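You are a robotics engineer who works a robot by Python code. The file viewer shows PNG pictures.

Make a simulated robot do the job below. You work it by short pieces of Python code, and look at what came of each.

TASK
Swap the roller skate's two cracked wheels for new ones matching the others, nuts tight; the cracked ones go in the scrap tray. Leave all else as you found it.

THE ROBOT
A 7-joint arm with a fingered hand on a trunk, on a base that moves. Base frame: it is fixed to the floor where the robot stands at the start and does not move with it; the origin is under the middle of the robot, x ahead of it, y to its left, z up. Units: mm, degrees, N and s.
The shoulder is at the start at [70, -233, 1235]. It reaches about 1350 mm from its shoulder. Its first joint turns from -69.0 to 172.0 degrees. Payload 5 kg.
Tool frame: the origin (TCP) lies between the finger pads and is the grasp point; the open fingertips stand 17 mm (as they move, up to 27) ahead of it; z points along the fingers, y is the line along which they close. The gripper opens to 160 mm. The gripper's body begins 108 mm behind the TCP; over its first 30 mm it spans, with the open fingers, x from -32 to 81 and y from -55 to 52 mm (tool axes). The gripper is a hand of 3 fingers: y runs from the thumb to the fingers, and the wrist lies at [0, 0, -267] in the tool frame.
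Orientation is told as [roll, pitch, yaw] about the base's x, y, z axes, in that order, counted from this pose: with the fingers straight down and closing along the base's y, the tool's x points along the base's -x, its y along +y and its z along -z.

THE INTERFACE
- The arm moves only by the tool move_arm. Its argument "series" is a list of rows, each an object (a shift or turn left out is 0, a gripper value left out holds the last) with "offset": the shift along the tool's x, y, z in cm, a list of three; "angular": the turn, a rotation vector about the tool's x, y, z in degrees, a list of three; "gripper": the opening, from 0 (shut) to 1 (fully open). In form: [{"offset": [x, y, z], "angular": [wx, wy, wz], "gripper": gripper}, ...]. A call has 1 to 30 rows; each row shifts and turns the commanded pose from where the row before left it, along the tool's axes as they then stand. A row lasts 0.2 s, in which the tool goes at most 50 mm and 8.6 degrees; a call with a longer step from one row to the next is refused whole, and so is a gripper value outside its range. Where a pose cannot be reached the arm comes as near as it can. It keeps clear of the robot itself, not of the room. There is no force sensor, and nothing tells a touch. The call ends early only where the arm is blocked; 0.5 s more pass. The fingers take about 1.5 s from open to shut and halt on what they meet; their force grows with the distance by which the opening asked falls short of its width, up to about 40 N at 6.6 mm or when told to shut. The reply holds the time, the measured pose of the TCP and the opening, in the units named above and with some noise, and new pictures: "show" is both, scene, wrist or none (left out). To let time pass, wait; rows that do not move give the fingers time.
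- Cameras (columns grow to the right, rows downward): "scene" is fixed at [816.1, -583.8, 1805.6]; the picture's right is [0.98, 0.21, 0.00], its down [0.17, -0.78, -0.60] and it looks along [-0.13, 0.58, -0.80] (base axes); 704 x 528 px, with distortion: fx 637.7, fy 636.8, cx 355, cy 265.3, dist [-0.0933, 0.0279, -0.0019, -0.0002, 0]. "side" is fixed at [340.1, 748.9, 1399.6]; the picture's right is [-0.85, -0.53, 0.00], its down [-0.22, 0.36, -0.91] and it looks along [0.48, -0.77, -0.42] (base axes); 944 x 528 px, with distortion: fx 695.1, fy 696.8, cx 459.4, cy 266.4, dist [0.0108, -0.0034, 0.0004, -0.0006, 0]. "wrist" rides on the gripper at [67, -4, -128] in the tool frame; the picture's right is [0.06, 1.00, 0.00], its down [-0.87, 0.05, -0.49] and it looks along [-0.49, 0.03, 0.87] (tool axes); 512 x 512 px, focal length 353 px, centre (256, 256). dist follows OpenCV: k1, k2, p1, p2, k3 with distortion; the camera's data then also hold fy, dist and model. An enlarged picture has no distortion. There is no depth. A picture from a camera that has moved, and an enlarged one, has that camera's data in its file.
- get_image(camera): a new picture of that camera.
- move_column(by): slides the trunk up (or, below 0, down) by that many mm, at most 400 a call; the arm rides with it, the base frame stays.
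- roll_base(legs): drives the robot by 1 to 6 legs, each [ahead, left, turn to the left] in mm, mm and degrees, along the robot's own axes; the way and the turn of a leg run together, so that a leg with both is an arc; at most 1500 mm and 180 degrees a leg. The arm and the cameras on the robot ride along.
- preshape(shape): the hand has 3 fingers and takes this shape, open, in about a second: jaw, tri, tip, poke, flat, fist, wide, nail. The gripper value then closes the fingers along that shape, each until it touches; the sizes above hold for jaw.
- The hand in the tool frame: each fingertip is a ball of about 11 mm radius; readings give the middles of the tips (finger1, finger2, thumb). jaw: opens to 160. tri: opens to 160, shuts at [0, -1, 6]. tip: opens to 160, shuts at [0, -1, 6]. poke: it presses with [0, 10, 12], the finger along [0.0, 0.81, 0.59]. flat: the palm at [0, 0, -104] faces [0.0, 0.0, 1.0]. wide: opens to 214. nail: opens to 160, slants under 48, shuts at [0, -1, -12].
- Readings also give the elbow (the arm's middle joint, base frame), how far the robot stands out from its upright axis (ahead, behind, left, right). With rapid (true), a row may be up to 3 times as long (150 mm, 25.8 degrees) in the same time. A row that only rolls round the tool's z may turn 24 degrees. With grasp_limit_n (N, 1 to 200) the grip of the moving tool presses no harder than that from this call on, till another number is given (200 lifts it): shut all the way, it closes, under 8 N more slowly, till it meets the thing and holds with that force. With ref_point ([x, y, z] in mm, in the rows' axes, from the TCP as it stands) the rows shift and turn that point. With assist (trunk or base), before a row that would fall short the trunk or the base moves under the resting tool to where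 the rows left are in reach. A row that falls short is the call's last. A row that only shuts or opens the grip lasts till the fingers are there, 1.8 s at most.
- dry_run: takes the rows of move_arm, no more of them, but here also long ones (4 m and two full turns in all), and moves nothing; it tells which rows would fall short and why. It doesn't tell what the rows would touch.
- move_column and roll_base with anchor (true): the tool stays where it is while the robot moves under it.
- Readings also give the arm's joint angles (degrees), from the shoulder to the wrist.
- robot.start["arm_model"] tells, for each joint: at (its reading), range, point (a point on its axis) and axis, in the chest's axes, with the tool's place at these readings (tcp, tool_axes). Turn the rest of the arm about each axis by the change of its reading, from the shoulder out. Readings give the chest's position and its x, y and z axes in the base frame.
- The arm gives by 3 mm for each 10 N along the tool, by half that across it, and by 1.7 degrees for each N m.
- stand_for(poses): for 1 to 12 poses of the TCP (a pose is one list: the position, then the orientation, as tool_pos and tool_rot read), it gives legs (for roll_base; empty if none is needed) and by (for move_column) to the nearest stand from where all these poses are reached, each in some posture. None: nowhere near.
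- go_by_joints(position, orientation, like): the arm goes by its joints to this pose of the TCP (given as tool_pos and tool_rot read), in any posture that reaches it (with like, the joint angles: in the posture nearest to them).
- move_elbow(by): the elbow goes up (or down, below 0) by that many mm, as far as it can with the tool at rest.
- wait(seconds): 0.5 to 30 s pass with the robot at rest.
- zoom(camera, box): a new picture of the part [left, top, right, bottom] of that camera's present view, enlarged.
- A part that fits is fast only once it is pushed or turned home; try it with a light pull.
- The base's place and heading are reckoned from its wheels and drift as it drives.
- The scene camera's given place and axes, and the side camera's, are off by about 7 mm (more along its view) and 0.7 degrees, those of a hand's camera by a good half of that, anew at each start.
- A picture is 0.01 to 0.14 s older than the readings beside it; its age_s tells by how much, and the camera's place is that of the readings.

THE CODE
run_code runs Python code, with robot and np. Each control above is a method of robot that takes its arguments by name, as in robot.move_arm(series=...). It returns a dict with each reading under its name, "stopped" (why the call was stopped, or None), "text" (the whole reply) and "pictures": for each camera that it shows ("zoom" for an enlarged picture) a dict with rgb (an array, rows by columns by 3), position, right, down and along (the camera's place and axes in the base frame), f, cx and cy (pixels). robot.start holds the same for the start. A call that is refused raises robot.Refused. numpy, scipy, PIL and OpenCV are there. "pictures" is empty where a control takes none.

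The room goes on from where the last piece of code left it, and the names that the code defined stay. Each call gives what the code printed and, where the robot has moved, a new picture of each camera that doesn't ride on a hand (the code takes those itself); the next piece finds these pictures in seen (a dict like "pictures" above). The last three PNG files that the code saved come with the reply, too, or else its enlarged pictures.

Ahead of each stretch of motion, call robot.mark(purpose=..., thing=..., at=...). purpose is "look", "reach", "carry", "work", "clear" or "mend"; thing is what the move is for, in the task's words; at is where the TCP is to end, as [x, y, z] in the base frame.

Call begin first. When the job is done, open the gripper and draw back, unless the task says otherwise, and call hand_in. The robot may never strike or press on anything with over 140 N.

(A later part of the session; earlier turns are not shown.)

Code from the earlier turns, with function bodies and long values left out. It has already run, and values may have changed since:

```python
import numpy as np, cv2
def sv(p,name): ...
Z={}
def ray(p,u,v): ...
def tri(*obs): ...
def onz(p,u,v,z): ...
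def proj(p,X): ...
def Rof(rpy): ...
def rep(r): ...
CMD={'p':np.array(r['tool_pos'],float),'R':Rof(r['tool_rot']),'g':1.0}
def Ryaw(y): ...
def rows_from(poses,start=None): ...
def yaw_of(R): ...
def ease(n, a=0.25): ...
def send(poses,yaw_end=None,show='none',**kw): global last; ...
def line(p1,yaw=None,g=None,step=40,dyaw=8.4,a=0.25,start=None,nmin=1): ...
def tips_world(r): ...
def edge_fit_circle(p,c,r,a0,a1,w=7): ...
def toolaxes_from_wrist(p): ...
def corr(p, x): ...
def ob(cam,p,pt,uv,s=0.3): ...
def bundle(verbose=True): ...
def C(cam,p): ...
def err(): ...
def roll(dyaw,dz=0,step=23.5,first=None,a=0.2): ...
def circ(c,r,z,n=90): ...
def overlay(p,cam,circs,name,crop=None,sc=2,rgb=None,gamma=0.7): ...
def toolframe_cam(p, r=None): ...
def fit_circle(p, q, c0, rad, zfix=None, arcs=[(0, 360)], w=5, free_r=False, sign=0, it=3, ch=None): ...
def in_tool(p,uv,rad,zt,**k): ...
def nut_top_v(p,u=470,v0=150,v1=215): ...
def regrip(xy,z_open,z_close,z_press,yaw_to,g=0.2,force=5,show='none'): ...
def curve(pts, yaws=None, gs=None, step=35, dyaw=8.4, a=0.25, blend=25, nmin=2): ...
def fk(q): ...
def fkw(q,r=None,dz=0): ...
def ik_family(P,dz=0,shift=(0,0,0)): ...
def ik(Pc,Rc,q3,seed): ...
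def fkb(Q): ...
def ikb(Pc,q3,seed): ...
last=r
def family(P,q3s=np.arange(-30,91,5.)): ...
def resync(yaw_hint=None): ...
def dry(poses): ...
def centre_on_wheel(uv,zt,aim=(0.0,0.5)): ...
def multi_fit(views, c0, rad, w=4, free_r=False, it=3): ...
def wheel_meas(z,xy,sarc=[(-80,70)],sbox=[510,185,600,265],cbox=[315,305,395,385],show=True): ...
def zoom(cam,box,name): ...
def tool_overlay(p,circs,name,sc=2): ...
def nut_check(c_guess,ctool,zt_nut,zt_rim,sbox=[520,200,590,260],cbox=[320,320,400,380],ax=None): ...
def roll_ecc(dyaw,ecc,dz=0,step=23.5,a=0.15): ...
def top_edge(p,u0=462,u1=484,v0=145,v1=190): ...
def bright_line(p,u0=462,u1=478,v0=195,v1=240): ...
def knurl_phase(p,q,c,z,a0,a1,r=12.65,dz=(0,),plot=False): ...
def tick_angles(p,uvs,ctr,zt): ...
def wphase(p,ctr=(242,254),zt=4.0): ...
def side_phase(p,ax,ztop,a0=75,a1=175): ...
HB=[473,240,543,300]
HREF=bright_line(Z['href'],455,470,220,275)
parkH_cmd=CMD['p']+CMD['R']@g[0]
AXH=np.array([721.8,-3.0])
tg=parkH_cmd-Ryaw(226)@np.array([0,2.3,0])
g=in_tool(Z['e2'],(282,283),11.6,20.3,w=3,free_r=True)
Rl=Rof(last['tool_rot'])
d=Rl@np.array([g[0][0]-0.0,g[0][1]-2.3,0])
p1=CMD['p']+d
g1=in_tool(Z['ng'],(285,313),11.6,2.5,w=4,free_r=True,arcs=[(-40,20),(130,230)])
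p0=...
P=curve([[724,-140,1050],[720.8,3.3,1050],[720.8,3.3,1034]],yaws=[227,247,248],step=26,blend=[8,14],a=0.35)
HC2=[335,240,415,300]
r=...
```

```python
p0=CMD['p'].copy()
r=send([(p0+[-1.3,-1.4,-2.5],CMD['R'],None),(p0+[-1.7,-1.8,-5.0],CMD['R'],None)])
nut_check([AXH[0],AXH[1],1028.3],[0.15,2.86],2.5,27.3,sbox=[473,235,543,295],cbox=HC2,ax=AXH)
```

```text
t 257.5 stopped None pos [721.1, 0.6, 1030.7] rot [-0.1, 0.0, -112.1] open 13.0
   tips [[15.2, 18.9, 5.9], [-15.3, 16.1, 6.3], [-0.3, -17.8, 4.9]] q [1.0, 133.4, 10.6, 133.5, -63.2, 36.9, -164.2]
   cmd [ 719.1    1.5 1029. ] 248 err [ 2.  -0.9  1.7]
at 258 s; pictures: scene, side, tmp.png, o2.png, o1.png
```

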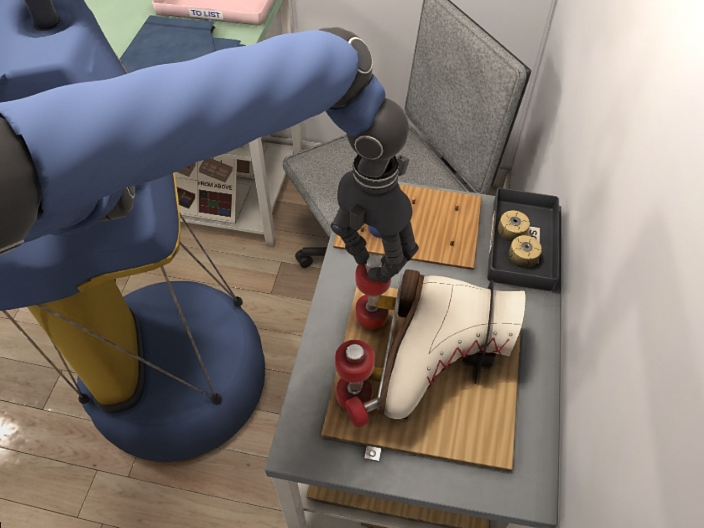

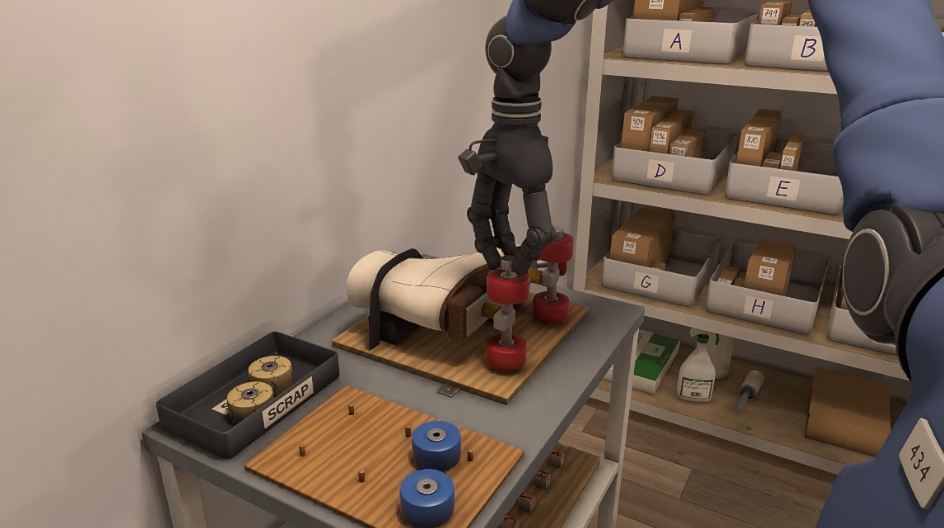

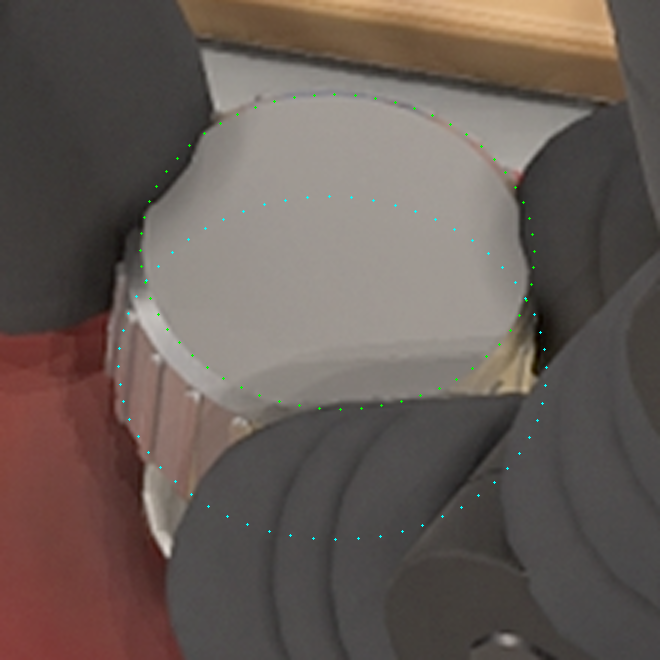

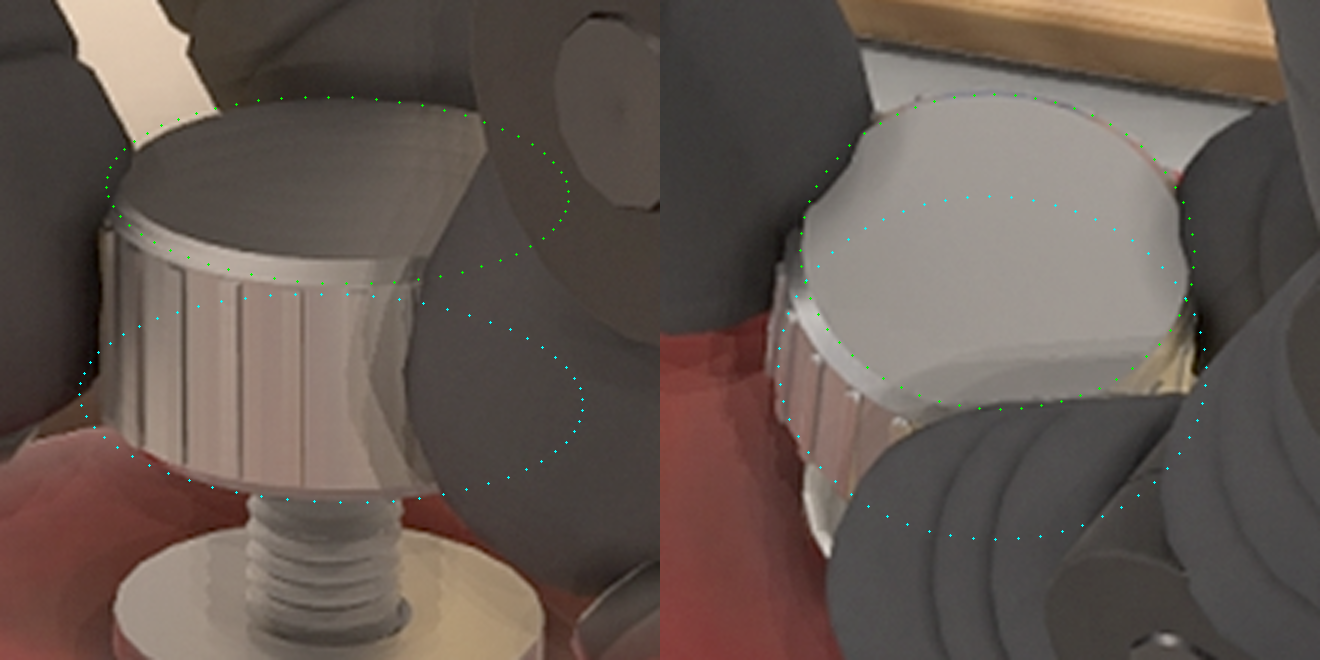

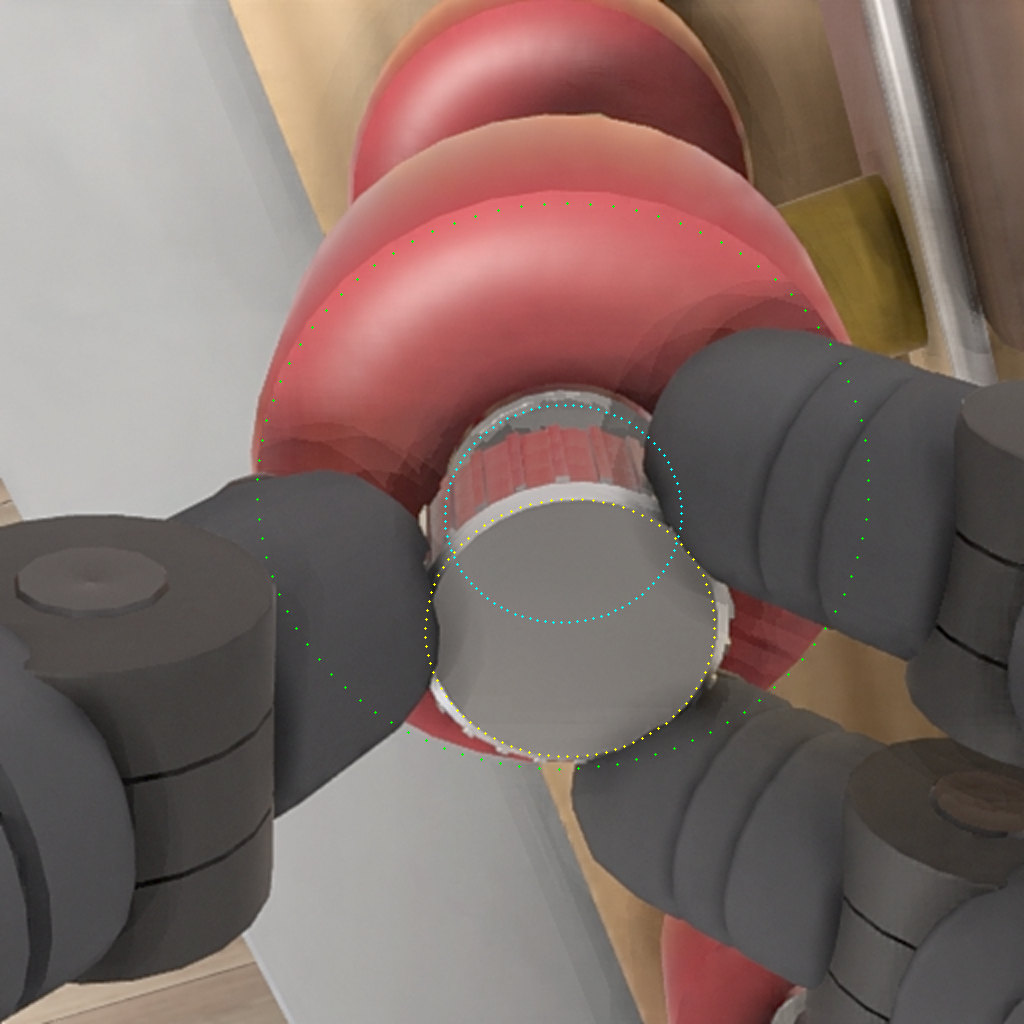

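```python
p0=CMD['p'].copy()
r=send([(p0+[0.7,0.5,-1.5],CMD['R'],None),(p0+[0.7,0.5,-4],CMD['R'],None),(p0+[0.7,0.5,-6.6],CMD['R'],None)])
nut_check([AXH[0],AXH[1],1023.1],[0.15,2.86],1.2,21,sbox=[473,235,543,295],cbox=HC2,ax=AXH)
```

```text
t 258.5 stopped None pos [720.2, 2.2, 1022.6] rot [0.0, 0.0, -112.1] open 12.9
   tips [[15.2, 18.9, 5.9], [-15.3, 16.1, 6.3], [0.3, -16.8, 3.8]] q [0.6, 133.1, 10.5, 134.0, -62.9, 35.9, -163.7]
   cmd [ 719.8    2.  1022.4] 248 err [0.4 0.2 0.2]
at 259 s; pictures: scene, side, tmp.png, o2.png, o1.png
```

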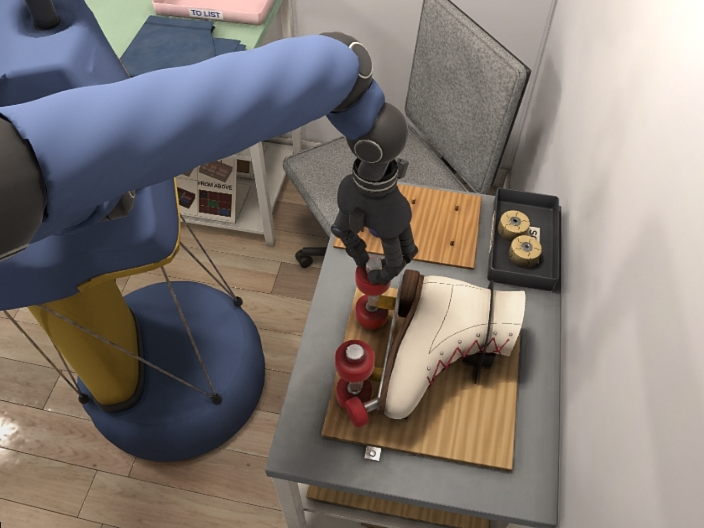

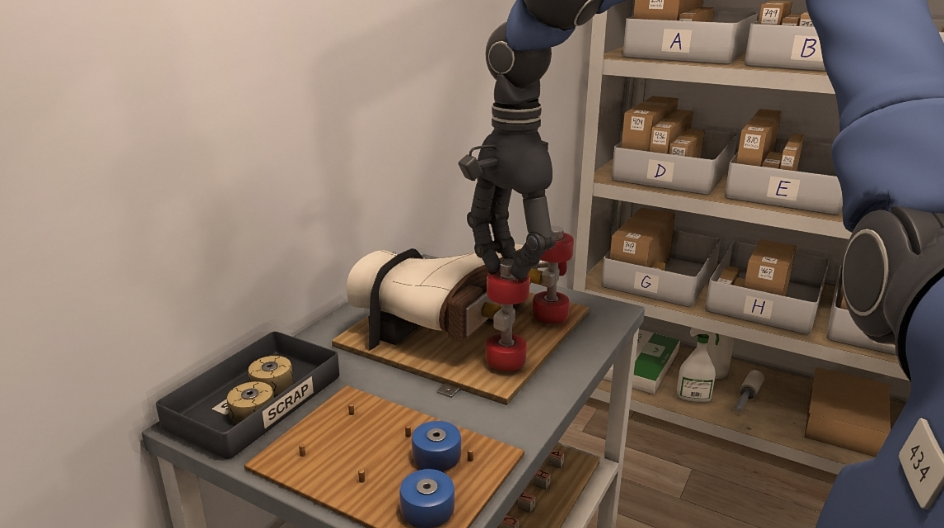

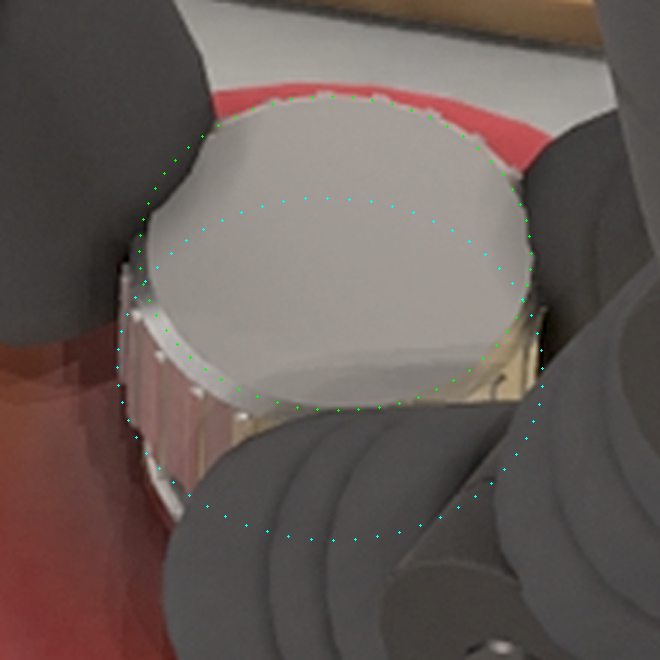

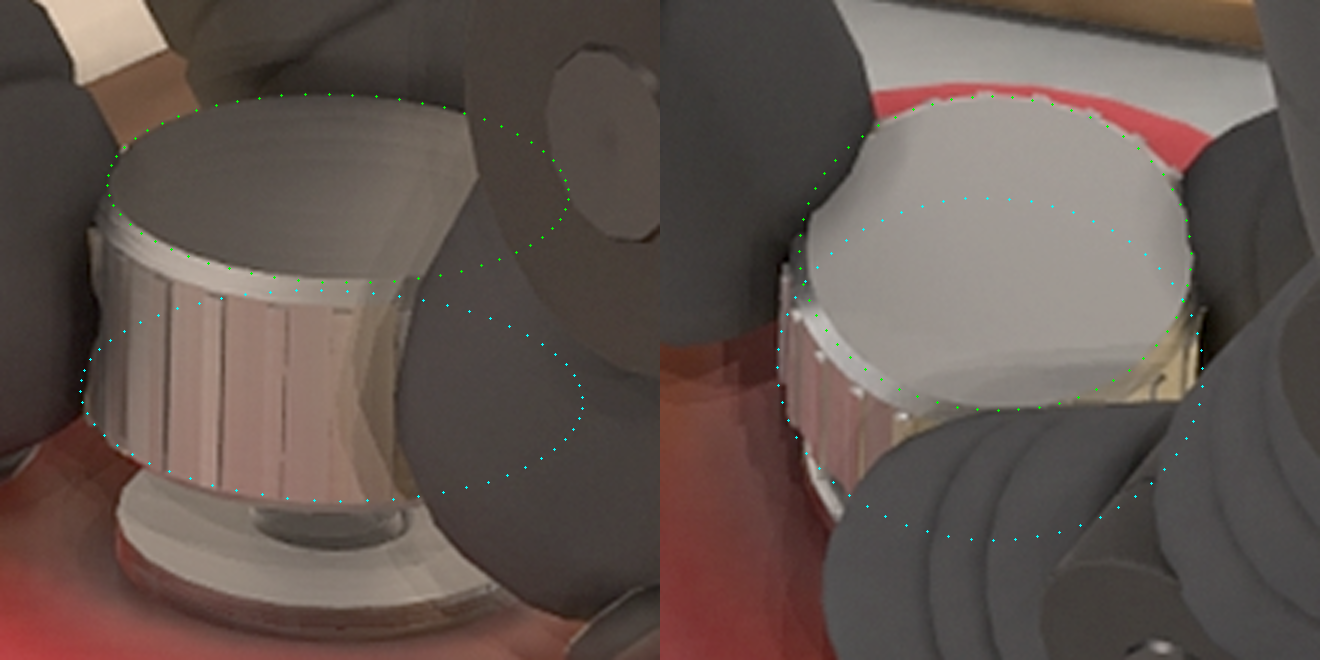

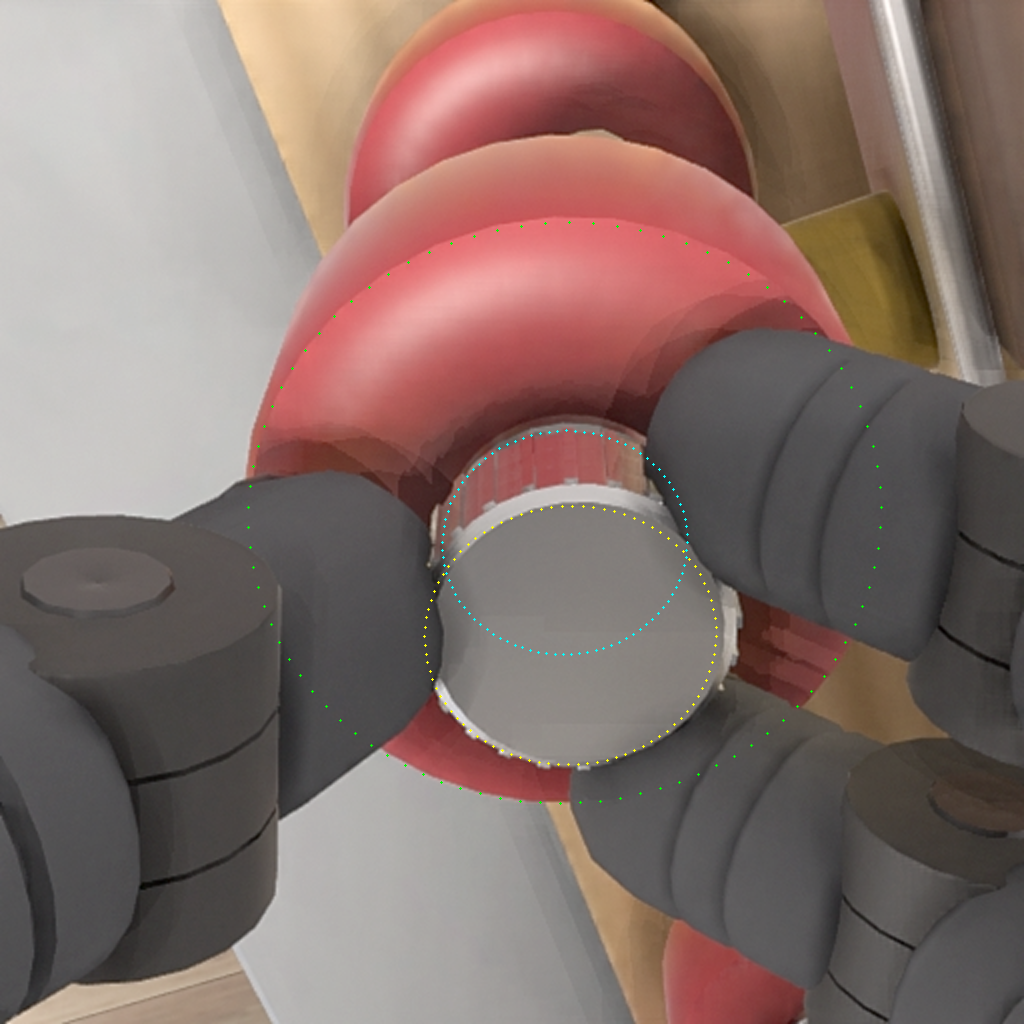

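```python
print(CMD)
zoom('wrist',[156,160,356,360],'w0')
zoom('side',HB,'e2')
print((HREF-bright_line(Z['e2'],455,470,210,275))/6.0)
```

```text
{'p': array([ 719.8,    2. , 1022.4]), 'R': array([[ 0.37,  0.93,  0.  ],
       [ 0.93, -0.37,  0.  ],
       [ 0.  ,  0.  , -1.  ]]), 'g': 0.0, 'yaw': 248}
5.076702469598203
at 259 s; pictures: w0.png, e2.png
```

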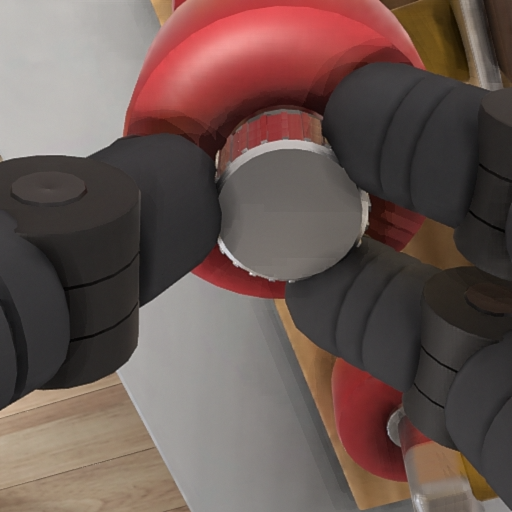

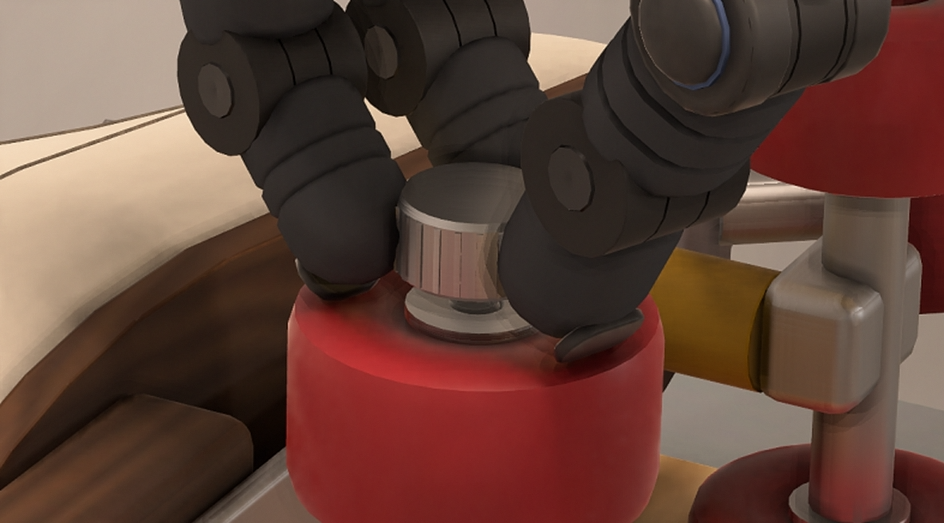

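```python
robot.mark(purpose='work',thing='rear nut',at=[724,2,1023])
P,cH=roll_ecc(-330,(0.0,3.3),dz=0.0)
print(cH)
send(P,yaw_end=CMD['yaw']-330,grasp_limit_n=10)
zoom('wrist',[156,160,356,360],'w1')
zoom('side',HB,'e3')
print((HREF-bright_line(Z['e3'],455,470,210,275))/6.0)
```

```text
[ 722.86    0.76 1022.4 ]
t 262.5 stopped None pos [721.1, 0.9, 1022.2] rot [-0.1, -0.1, -81.9] open 14.5
   tips [[15.2, 18.9, 5.9], [-15.3, 16.1, 6.3], [0.3, -16.8, 3.8]] q [-1.8, 127.3, 17.0, 133.6, -71.2, 35.3, 165.2]
   cmd [ 719.59    0.3  1022.4 ] -82 err [ 1.51  0.6  -0.2 ]
3.913697069388315
at 262 s; pictures: scene, side, w1.png, e3.png
```

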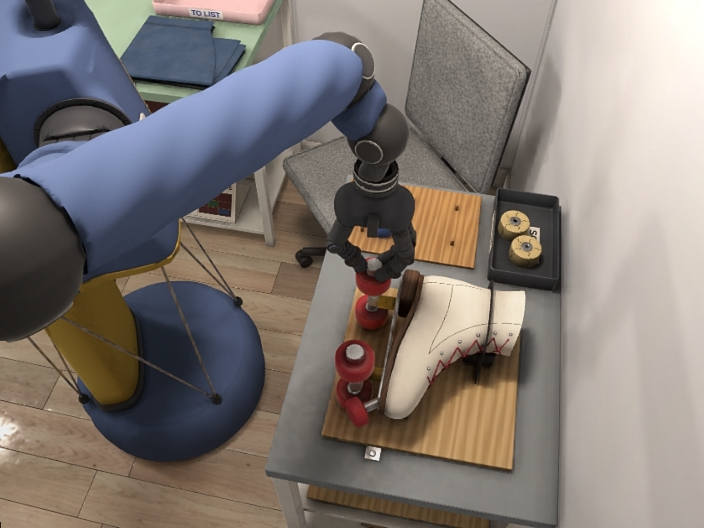

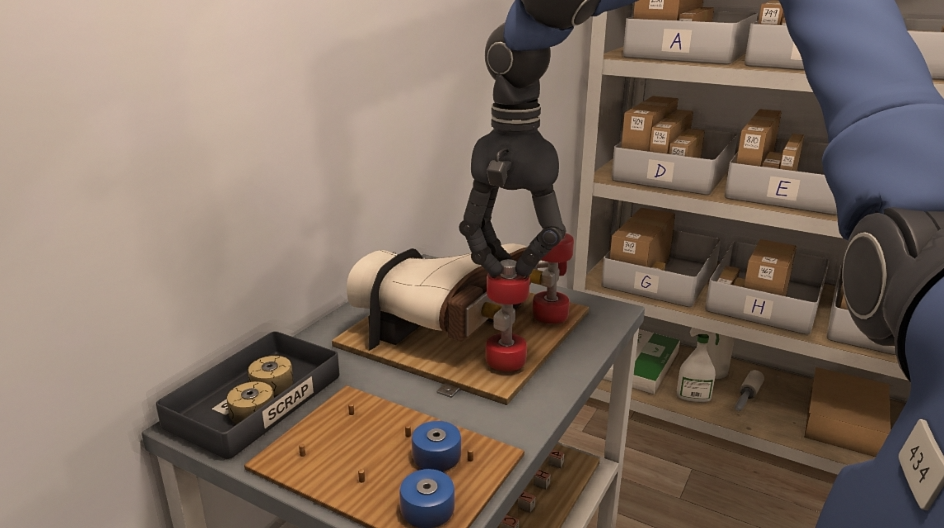

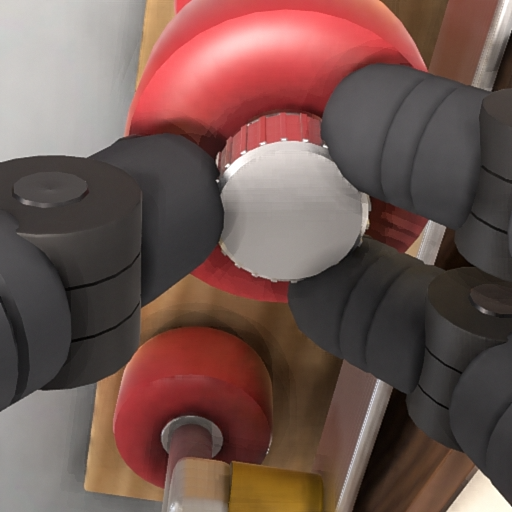

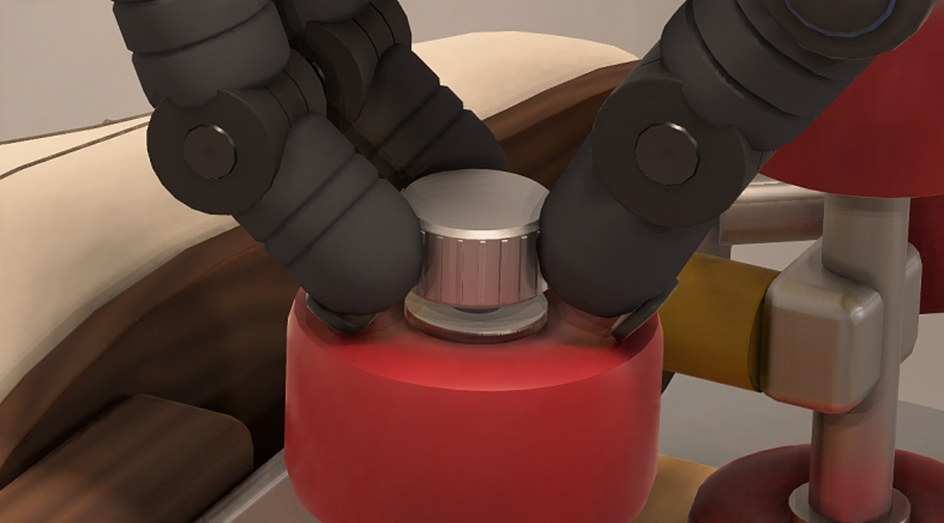

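```python
XYH=(723.3,1.2)
robot.mark(purpose='reach',thing='rear nut',at=[723.3,1.2,1021])
regrip(XYH,1025,1024,1021.0,249,force=4)
zoom('wrist',[156,160,356,360],'w2')
zoom('side',HB,'e4')
print((HREF-bright_line(Z['e4'],455,470,210,275))/6.0)
```

```text
t 269.0 stopped None pos [723.7, 0.2, 1022.8] rot [0.0, 0.1, -111.3] open 16.9
   tips [[14.7, 16.3, 5.0], [-14.4, 13.8, 6.0], [0.1, -21.6, 4.0]] q [0.7, 133.8, 9.2, 133.7, -61.5, 35.8, -164.9]
   cmd [ 723.3    1.2 1021. ] 249 err [ 0.4 -1.   1.8]
3.9252892018944485
at 269 s; pictures: scene, side, w2.png, e4.png
```

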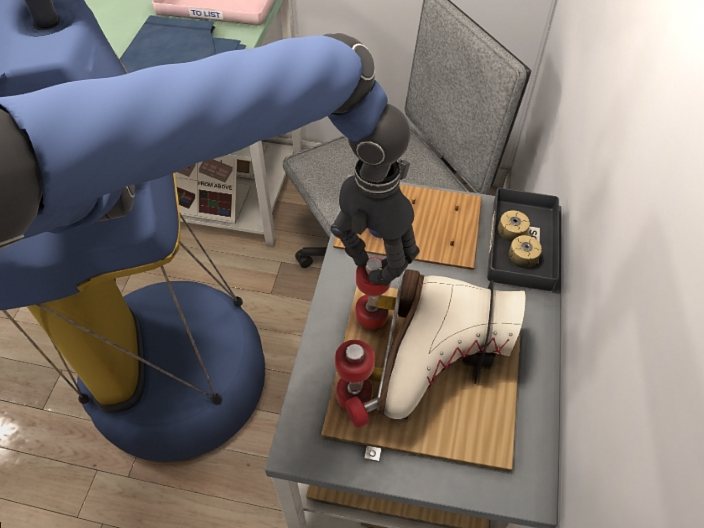

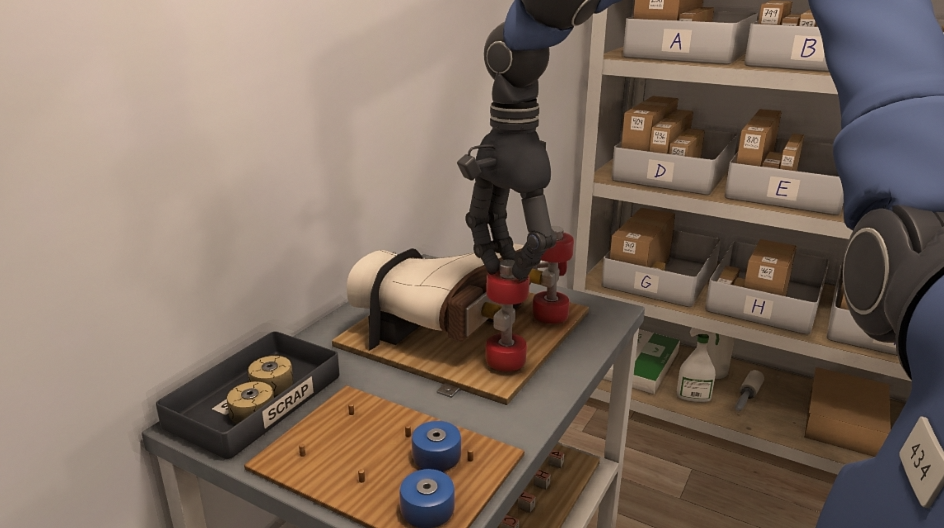

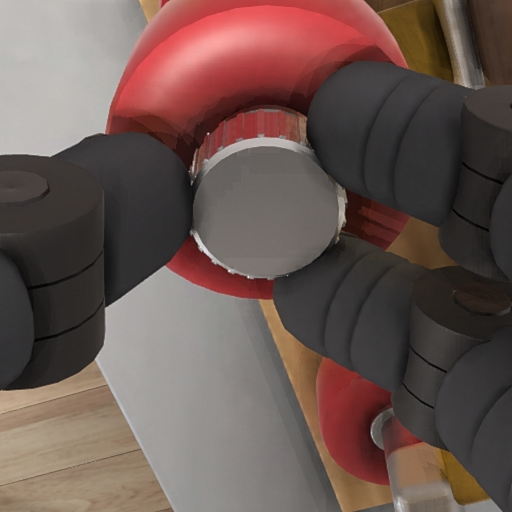

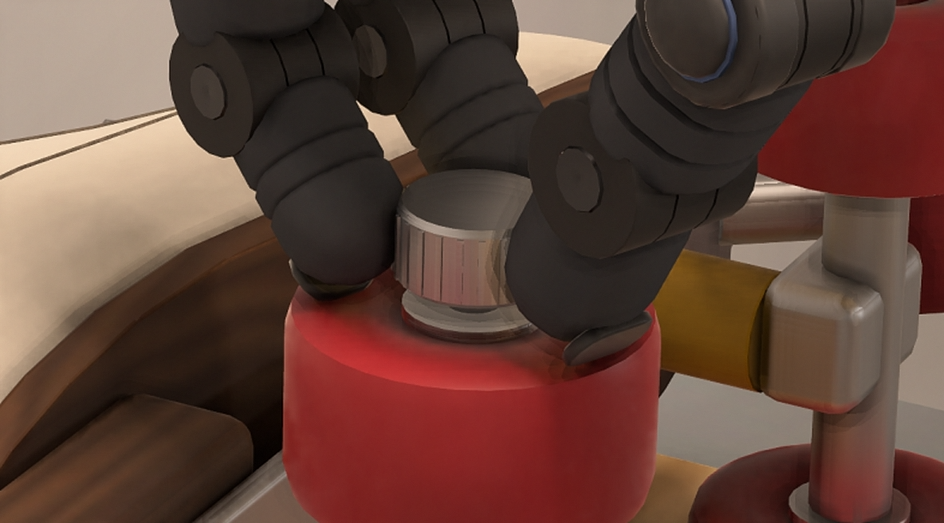

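```python
robot.mark(purpose='work',thing='rear nut',at=[723.3,1.2,1021])
send(roll(-332,dz=-0.4,a=0.12),yaw_end=-83,grasp_limit_n=10)
zoom('wrist',[156,160,356,360],'w3')
zoom('side',HB,'e5')
print((HREF-bright_line(Z['e5'],455,470,210,275))/6.0)
```

```text
t 272.8 stopped None pos [723.6, 3.2, 1022.9] rot [0.0, -0.2, -83.0] open 15.6
   tips [[15.0, 13.0, 5.7], [-15.4, 14.8, 6.2], [-0.2, -21.4, 4.1]] q [-1.8, 128.3, 16.1, 133.3, -69.6, 35.2, 166.4]
   cmd [ 723.3    1.2 1020.6] -83 err [0.3 2.  2.3]
2.784470690392363
at 273 s; pictures: scene, side, w3.png, e5.png
```

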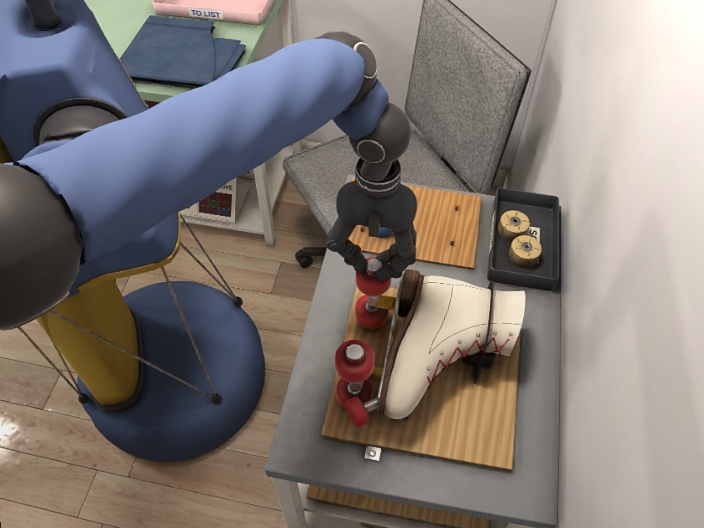

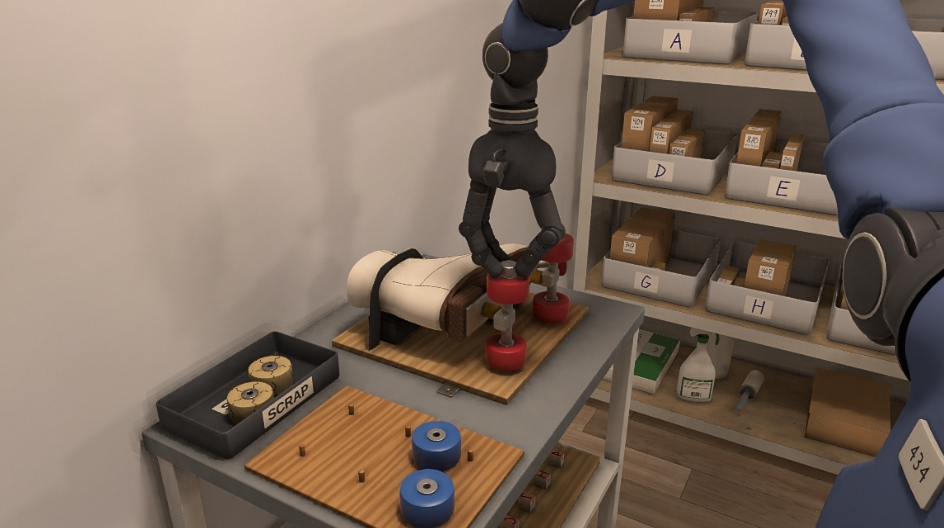

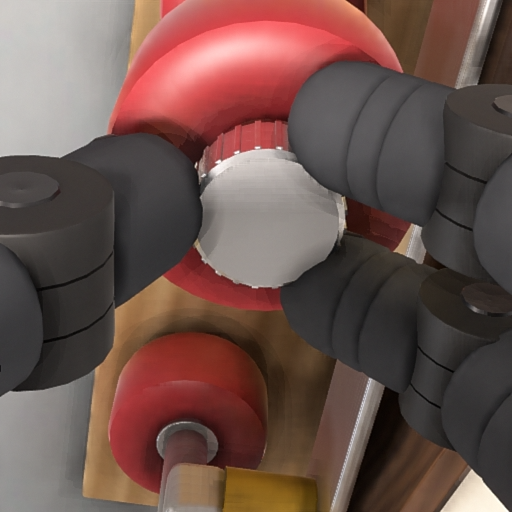

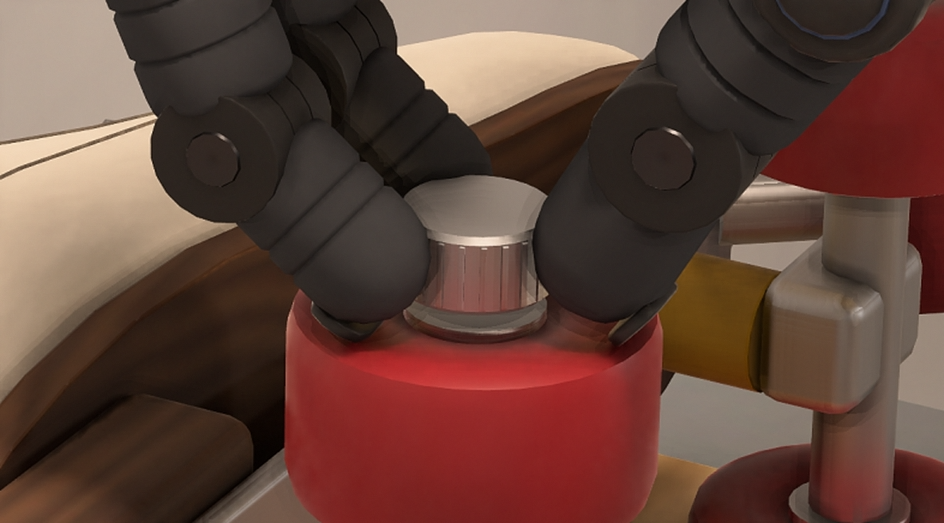

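```python
XYH=(723.4,1.5)
robot.mark(purpose='reach',thing='rear nut',at=[723.4,1.5,1021])
o=regrip(XYH,1025,1023.8,1020.6,249,force=4)
print([k for k in o.keys()])
zoom('wrist',[156,160,356,360],'w4')
zoom('side',HB,'e6')
print((HREF-bright_line(Z['e6'],455,470,210,275))/6.0)
```

```text
t 280.4 stopped None pos [723.7, 3.1, 1022.8] rot [0.2, 0.0, -110.9] open 13.6
   tips [[15.1, 15.2, 7.1], [-15.2, 14.8, 7.0], [-0.1, -22.2, 4.4]] q [0.9, 135.5, 8.0, 133.5, -59.6, 36.2, -165.0]
   cmd [ 723.4    1.5 1020.6] 249 err [0.3 1.6 2.2]
['stopped', 'text', 'time', 'tool_pos', 'tool_rot', 'opening', 'shape', 'fingertips', 'joint angles', 'elbow', "joints allow a turn about the tool's z of", 'trunk travel left (down, up)', 'robot x, y, heading', 'stands out', 'chest position', 'chest axes', 'pictures']
2.8158959103990497
at 280 s; pictures: scene, side, w4.png, e6.png
```

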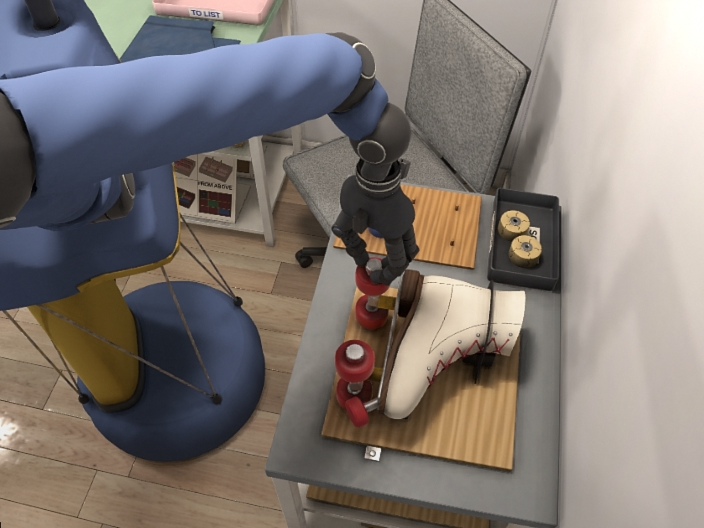

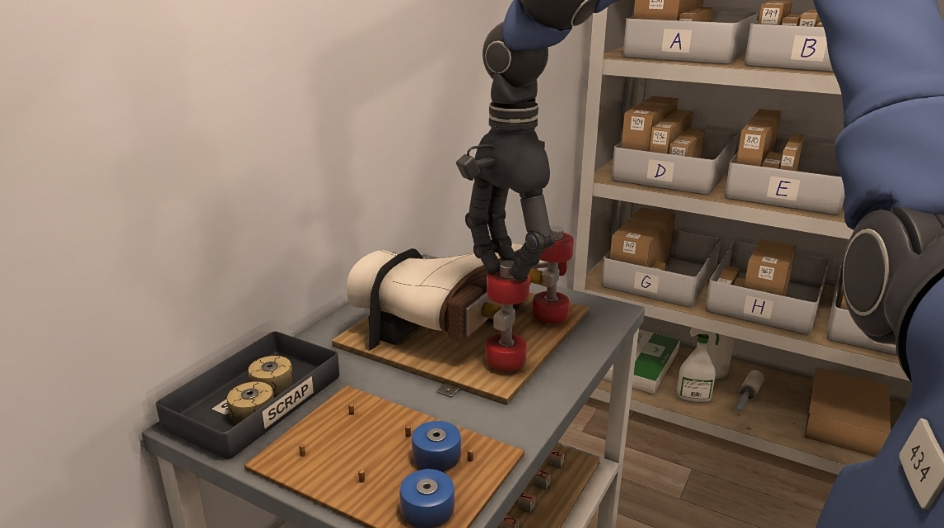

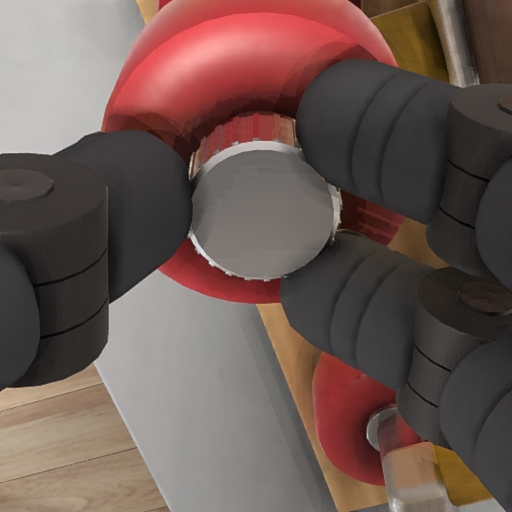

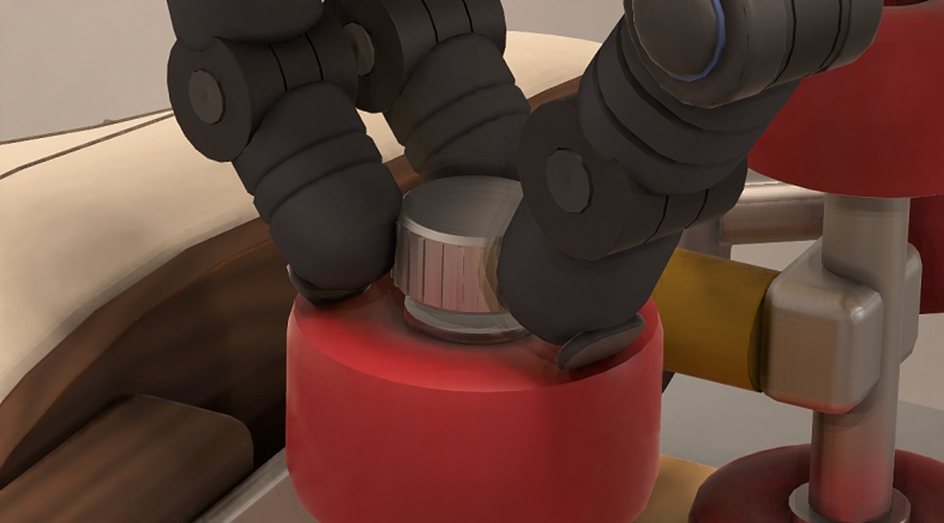

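```python
robot.mark(purpose='work',thing='rear nut',at=[723.4,1.5,1020])
send(roll(-332,dz=-0.4,a=0.12),yaw_end=-83,grasp_limit_n=10)
zoom('wrist',[156,160,356,360],'w5')
zoom('side',HB,'e7')
print((HREF-bright_line(Z['e7'],455,470,210,275))/6.0)
```

```text
t 284.4 stopped None pos [724.9, 1.4, 1022.1] rot [0.0, 0.2, -83.4] open 14.4
   tips [[14.8, 13.1, 6.2], [-14.9, 15.5, 5.4], [-0.1, -21.7, 3.9]] q [-1.0, 128.9, 14.9, 133.4, -68.5, 35.2, 166.6]
   cmd [ 723.4    1.5 1020.2] -83 err [ 1.5 -0.1  1.9]
1.6735933640034897
at 284 s; pictures: scene, side, w5.png, e7.png
```

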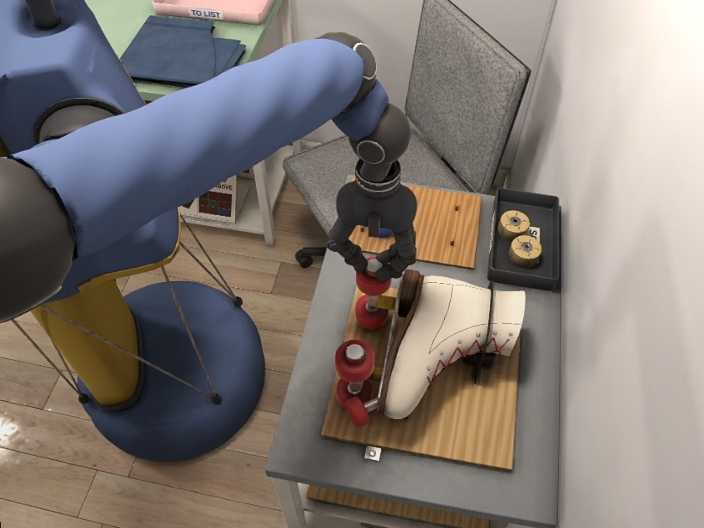

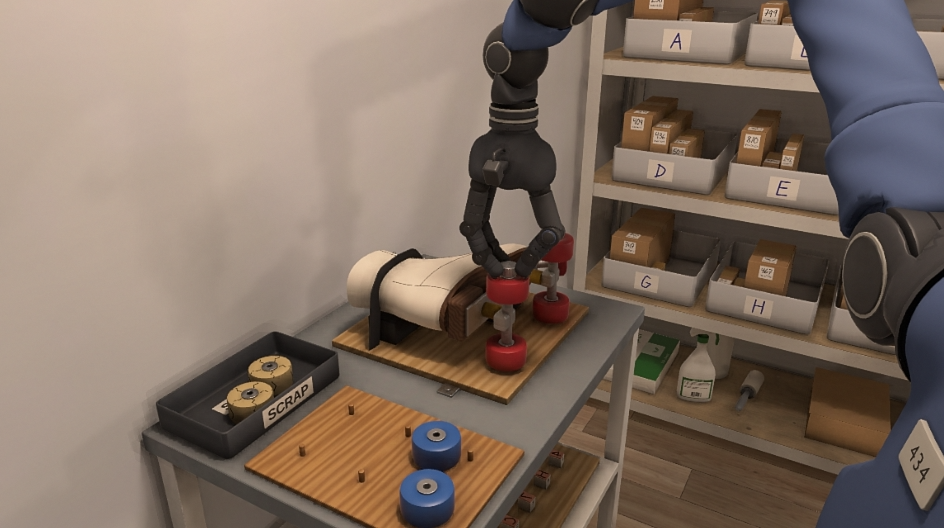

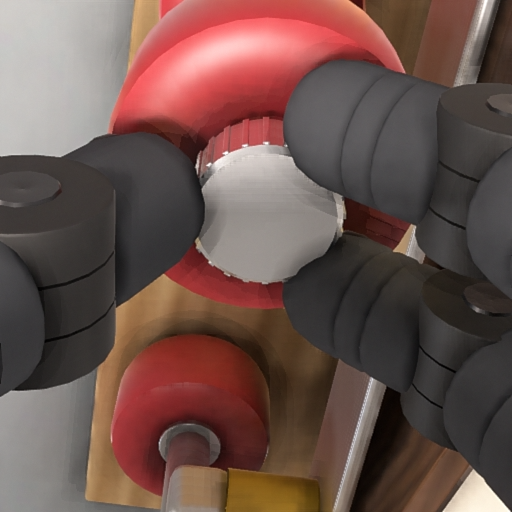

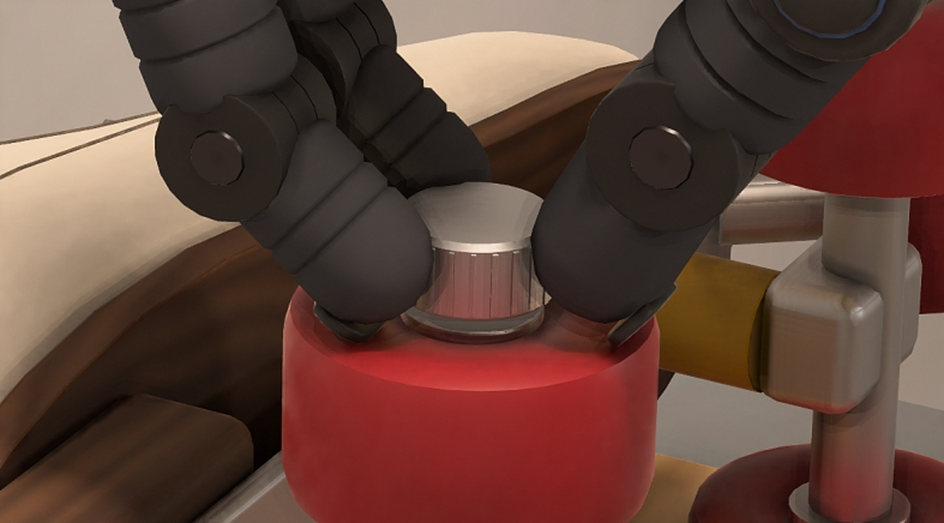

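```python
XYH=(723.5,1.5)
robot.mark(purpose='reach',thing='rear nut',at=[723.5,1.5,1020])
o=regrip(XYH,1024.7,1023.6,1020.3,249,force=4)
zoom('wrist',[156,160,356,360],'w6')
zoom('side',HB,'e8')
print((HREF-bright_line(Z['e8'],455,470,210,275))/6.0)
```

```text
t 291.9 stopped None pos [722.6, 1.6, 1021.7] rot [0.0, 0.2, -111.4] open 14.3
   tips [[14.7, 17.9, 6.9], [-14.9, 15.5, 5.4], [0.1, -19.8, 4.8]] q [0.6, 133.1, 10.0, 133.7, -62.5, 35.9, -165.0]
   cmd [ 723.5    1.5 1020.3] 249 err [-0.9  0.1  1.4]
1.669151033456174
at 292 s; pictures: scene, side, w6.png, e8.png
```

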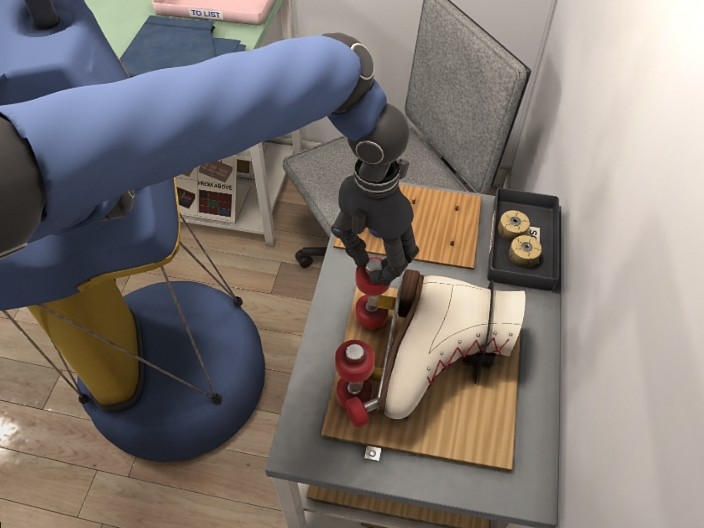

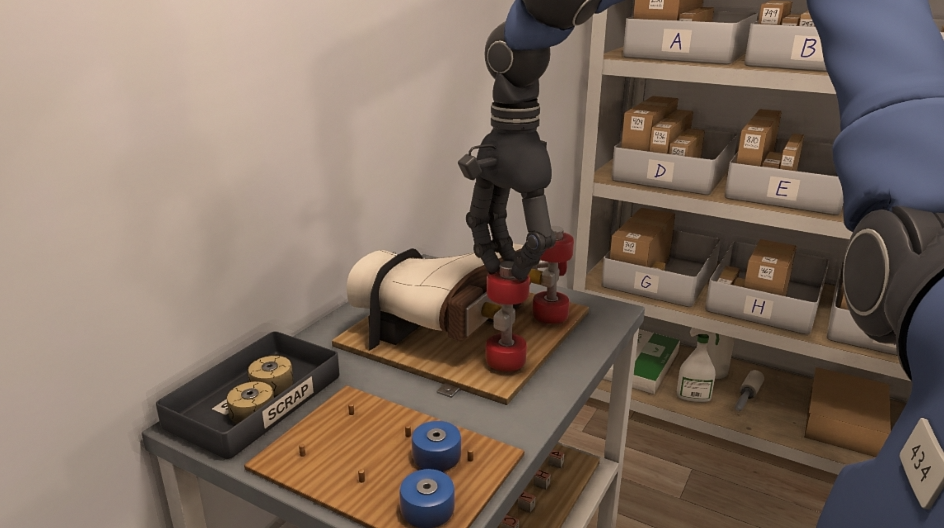

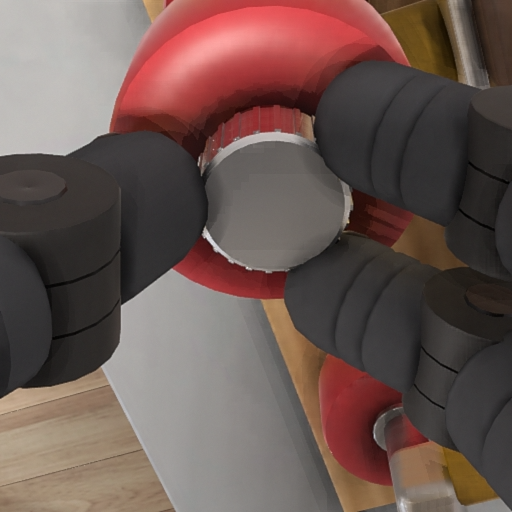

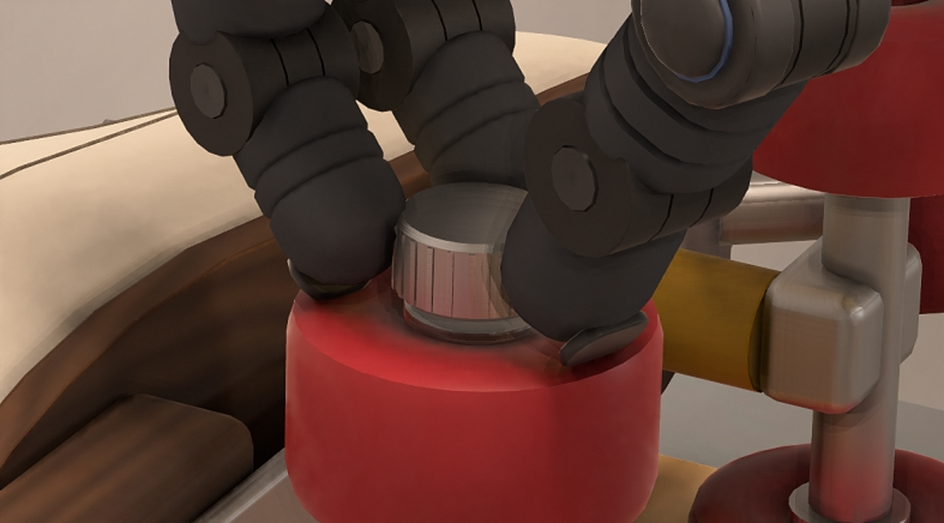

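```python
robot.mark(purpose='work',thing='rear nut',at=[723.5,1.5,1020])
send(roll(-332,dz=-0.4,a=0.12),yaw_end=-83,grasp_limit_n=10)
zoom('wrist',[156,160,356,360],'w7')
zoom('side',HB,'e9')
print((HREF-bright_line(Z['e9'],455,470,210,275))/6.0)
```

```text
t 295.9 stopped None pos [722.8, 1.1, 1022.0] rot [0.0, 0.0, -83.0] open 13.6
   tips [[15.1, 15.7, 6.5], [-14.9, 13.2, 5.9], [0.3, -19.8, 3.8]] q [-1.8, 127.6, 16.5, 133.3, -70.3, 35.0, 166.2]
   cmd [ 723.5    1.5 1019.9] -83 err [-0.7 -0.4  2.1]
0.5360847030249687
at 296 s; pictures: scene, side, w7.png, e9.png
```

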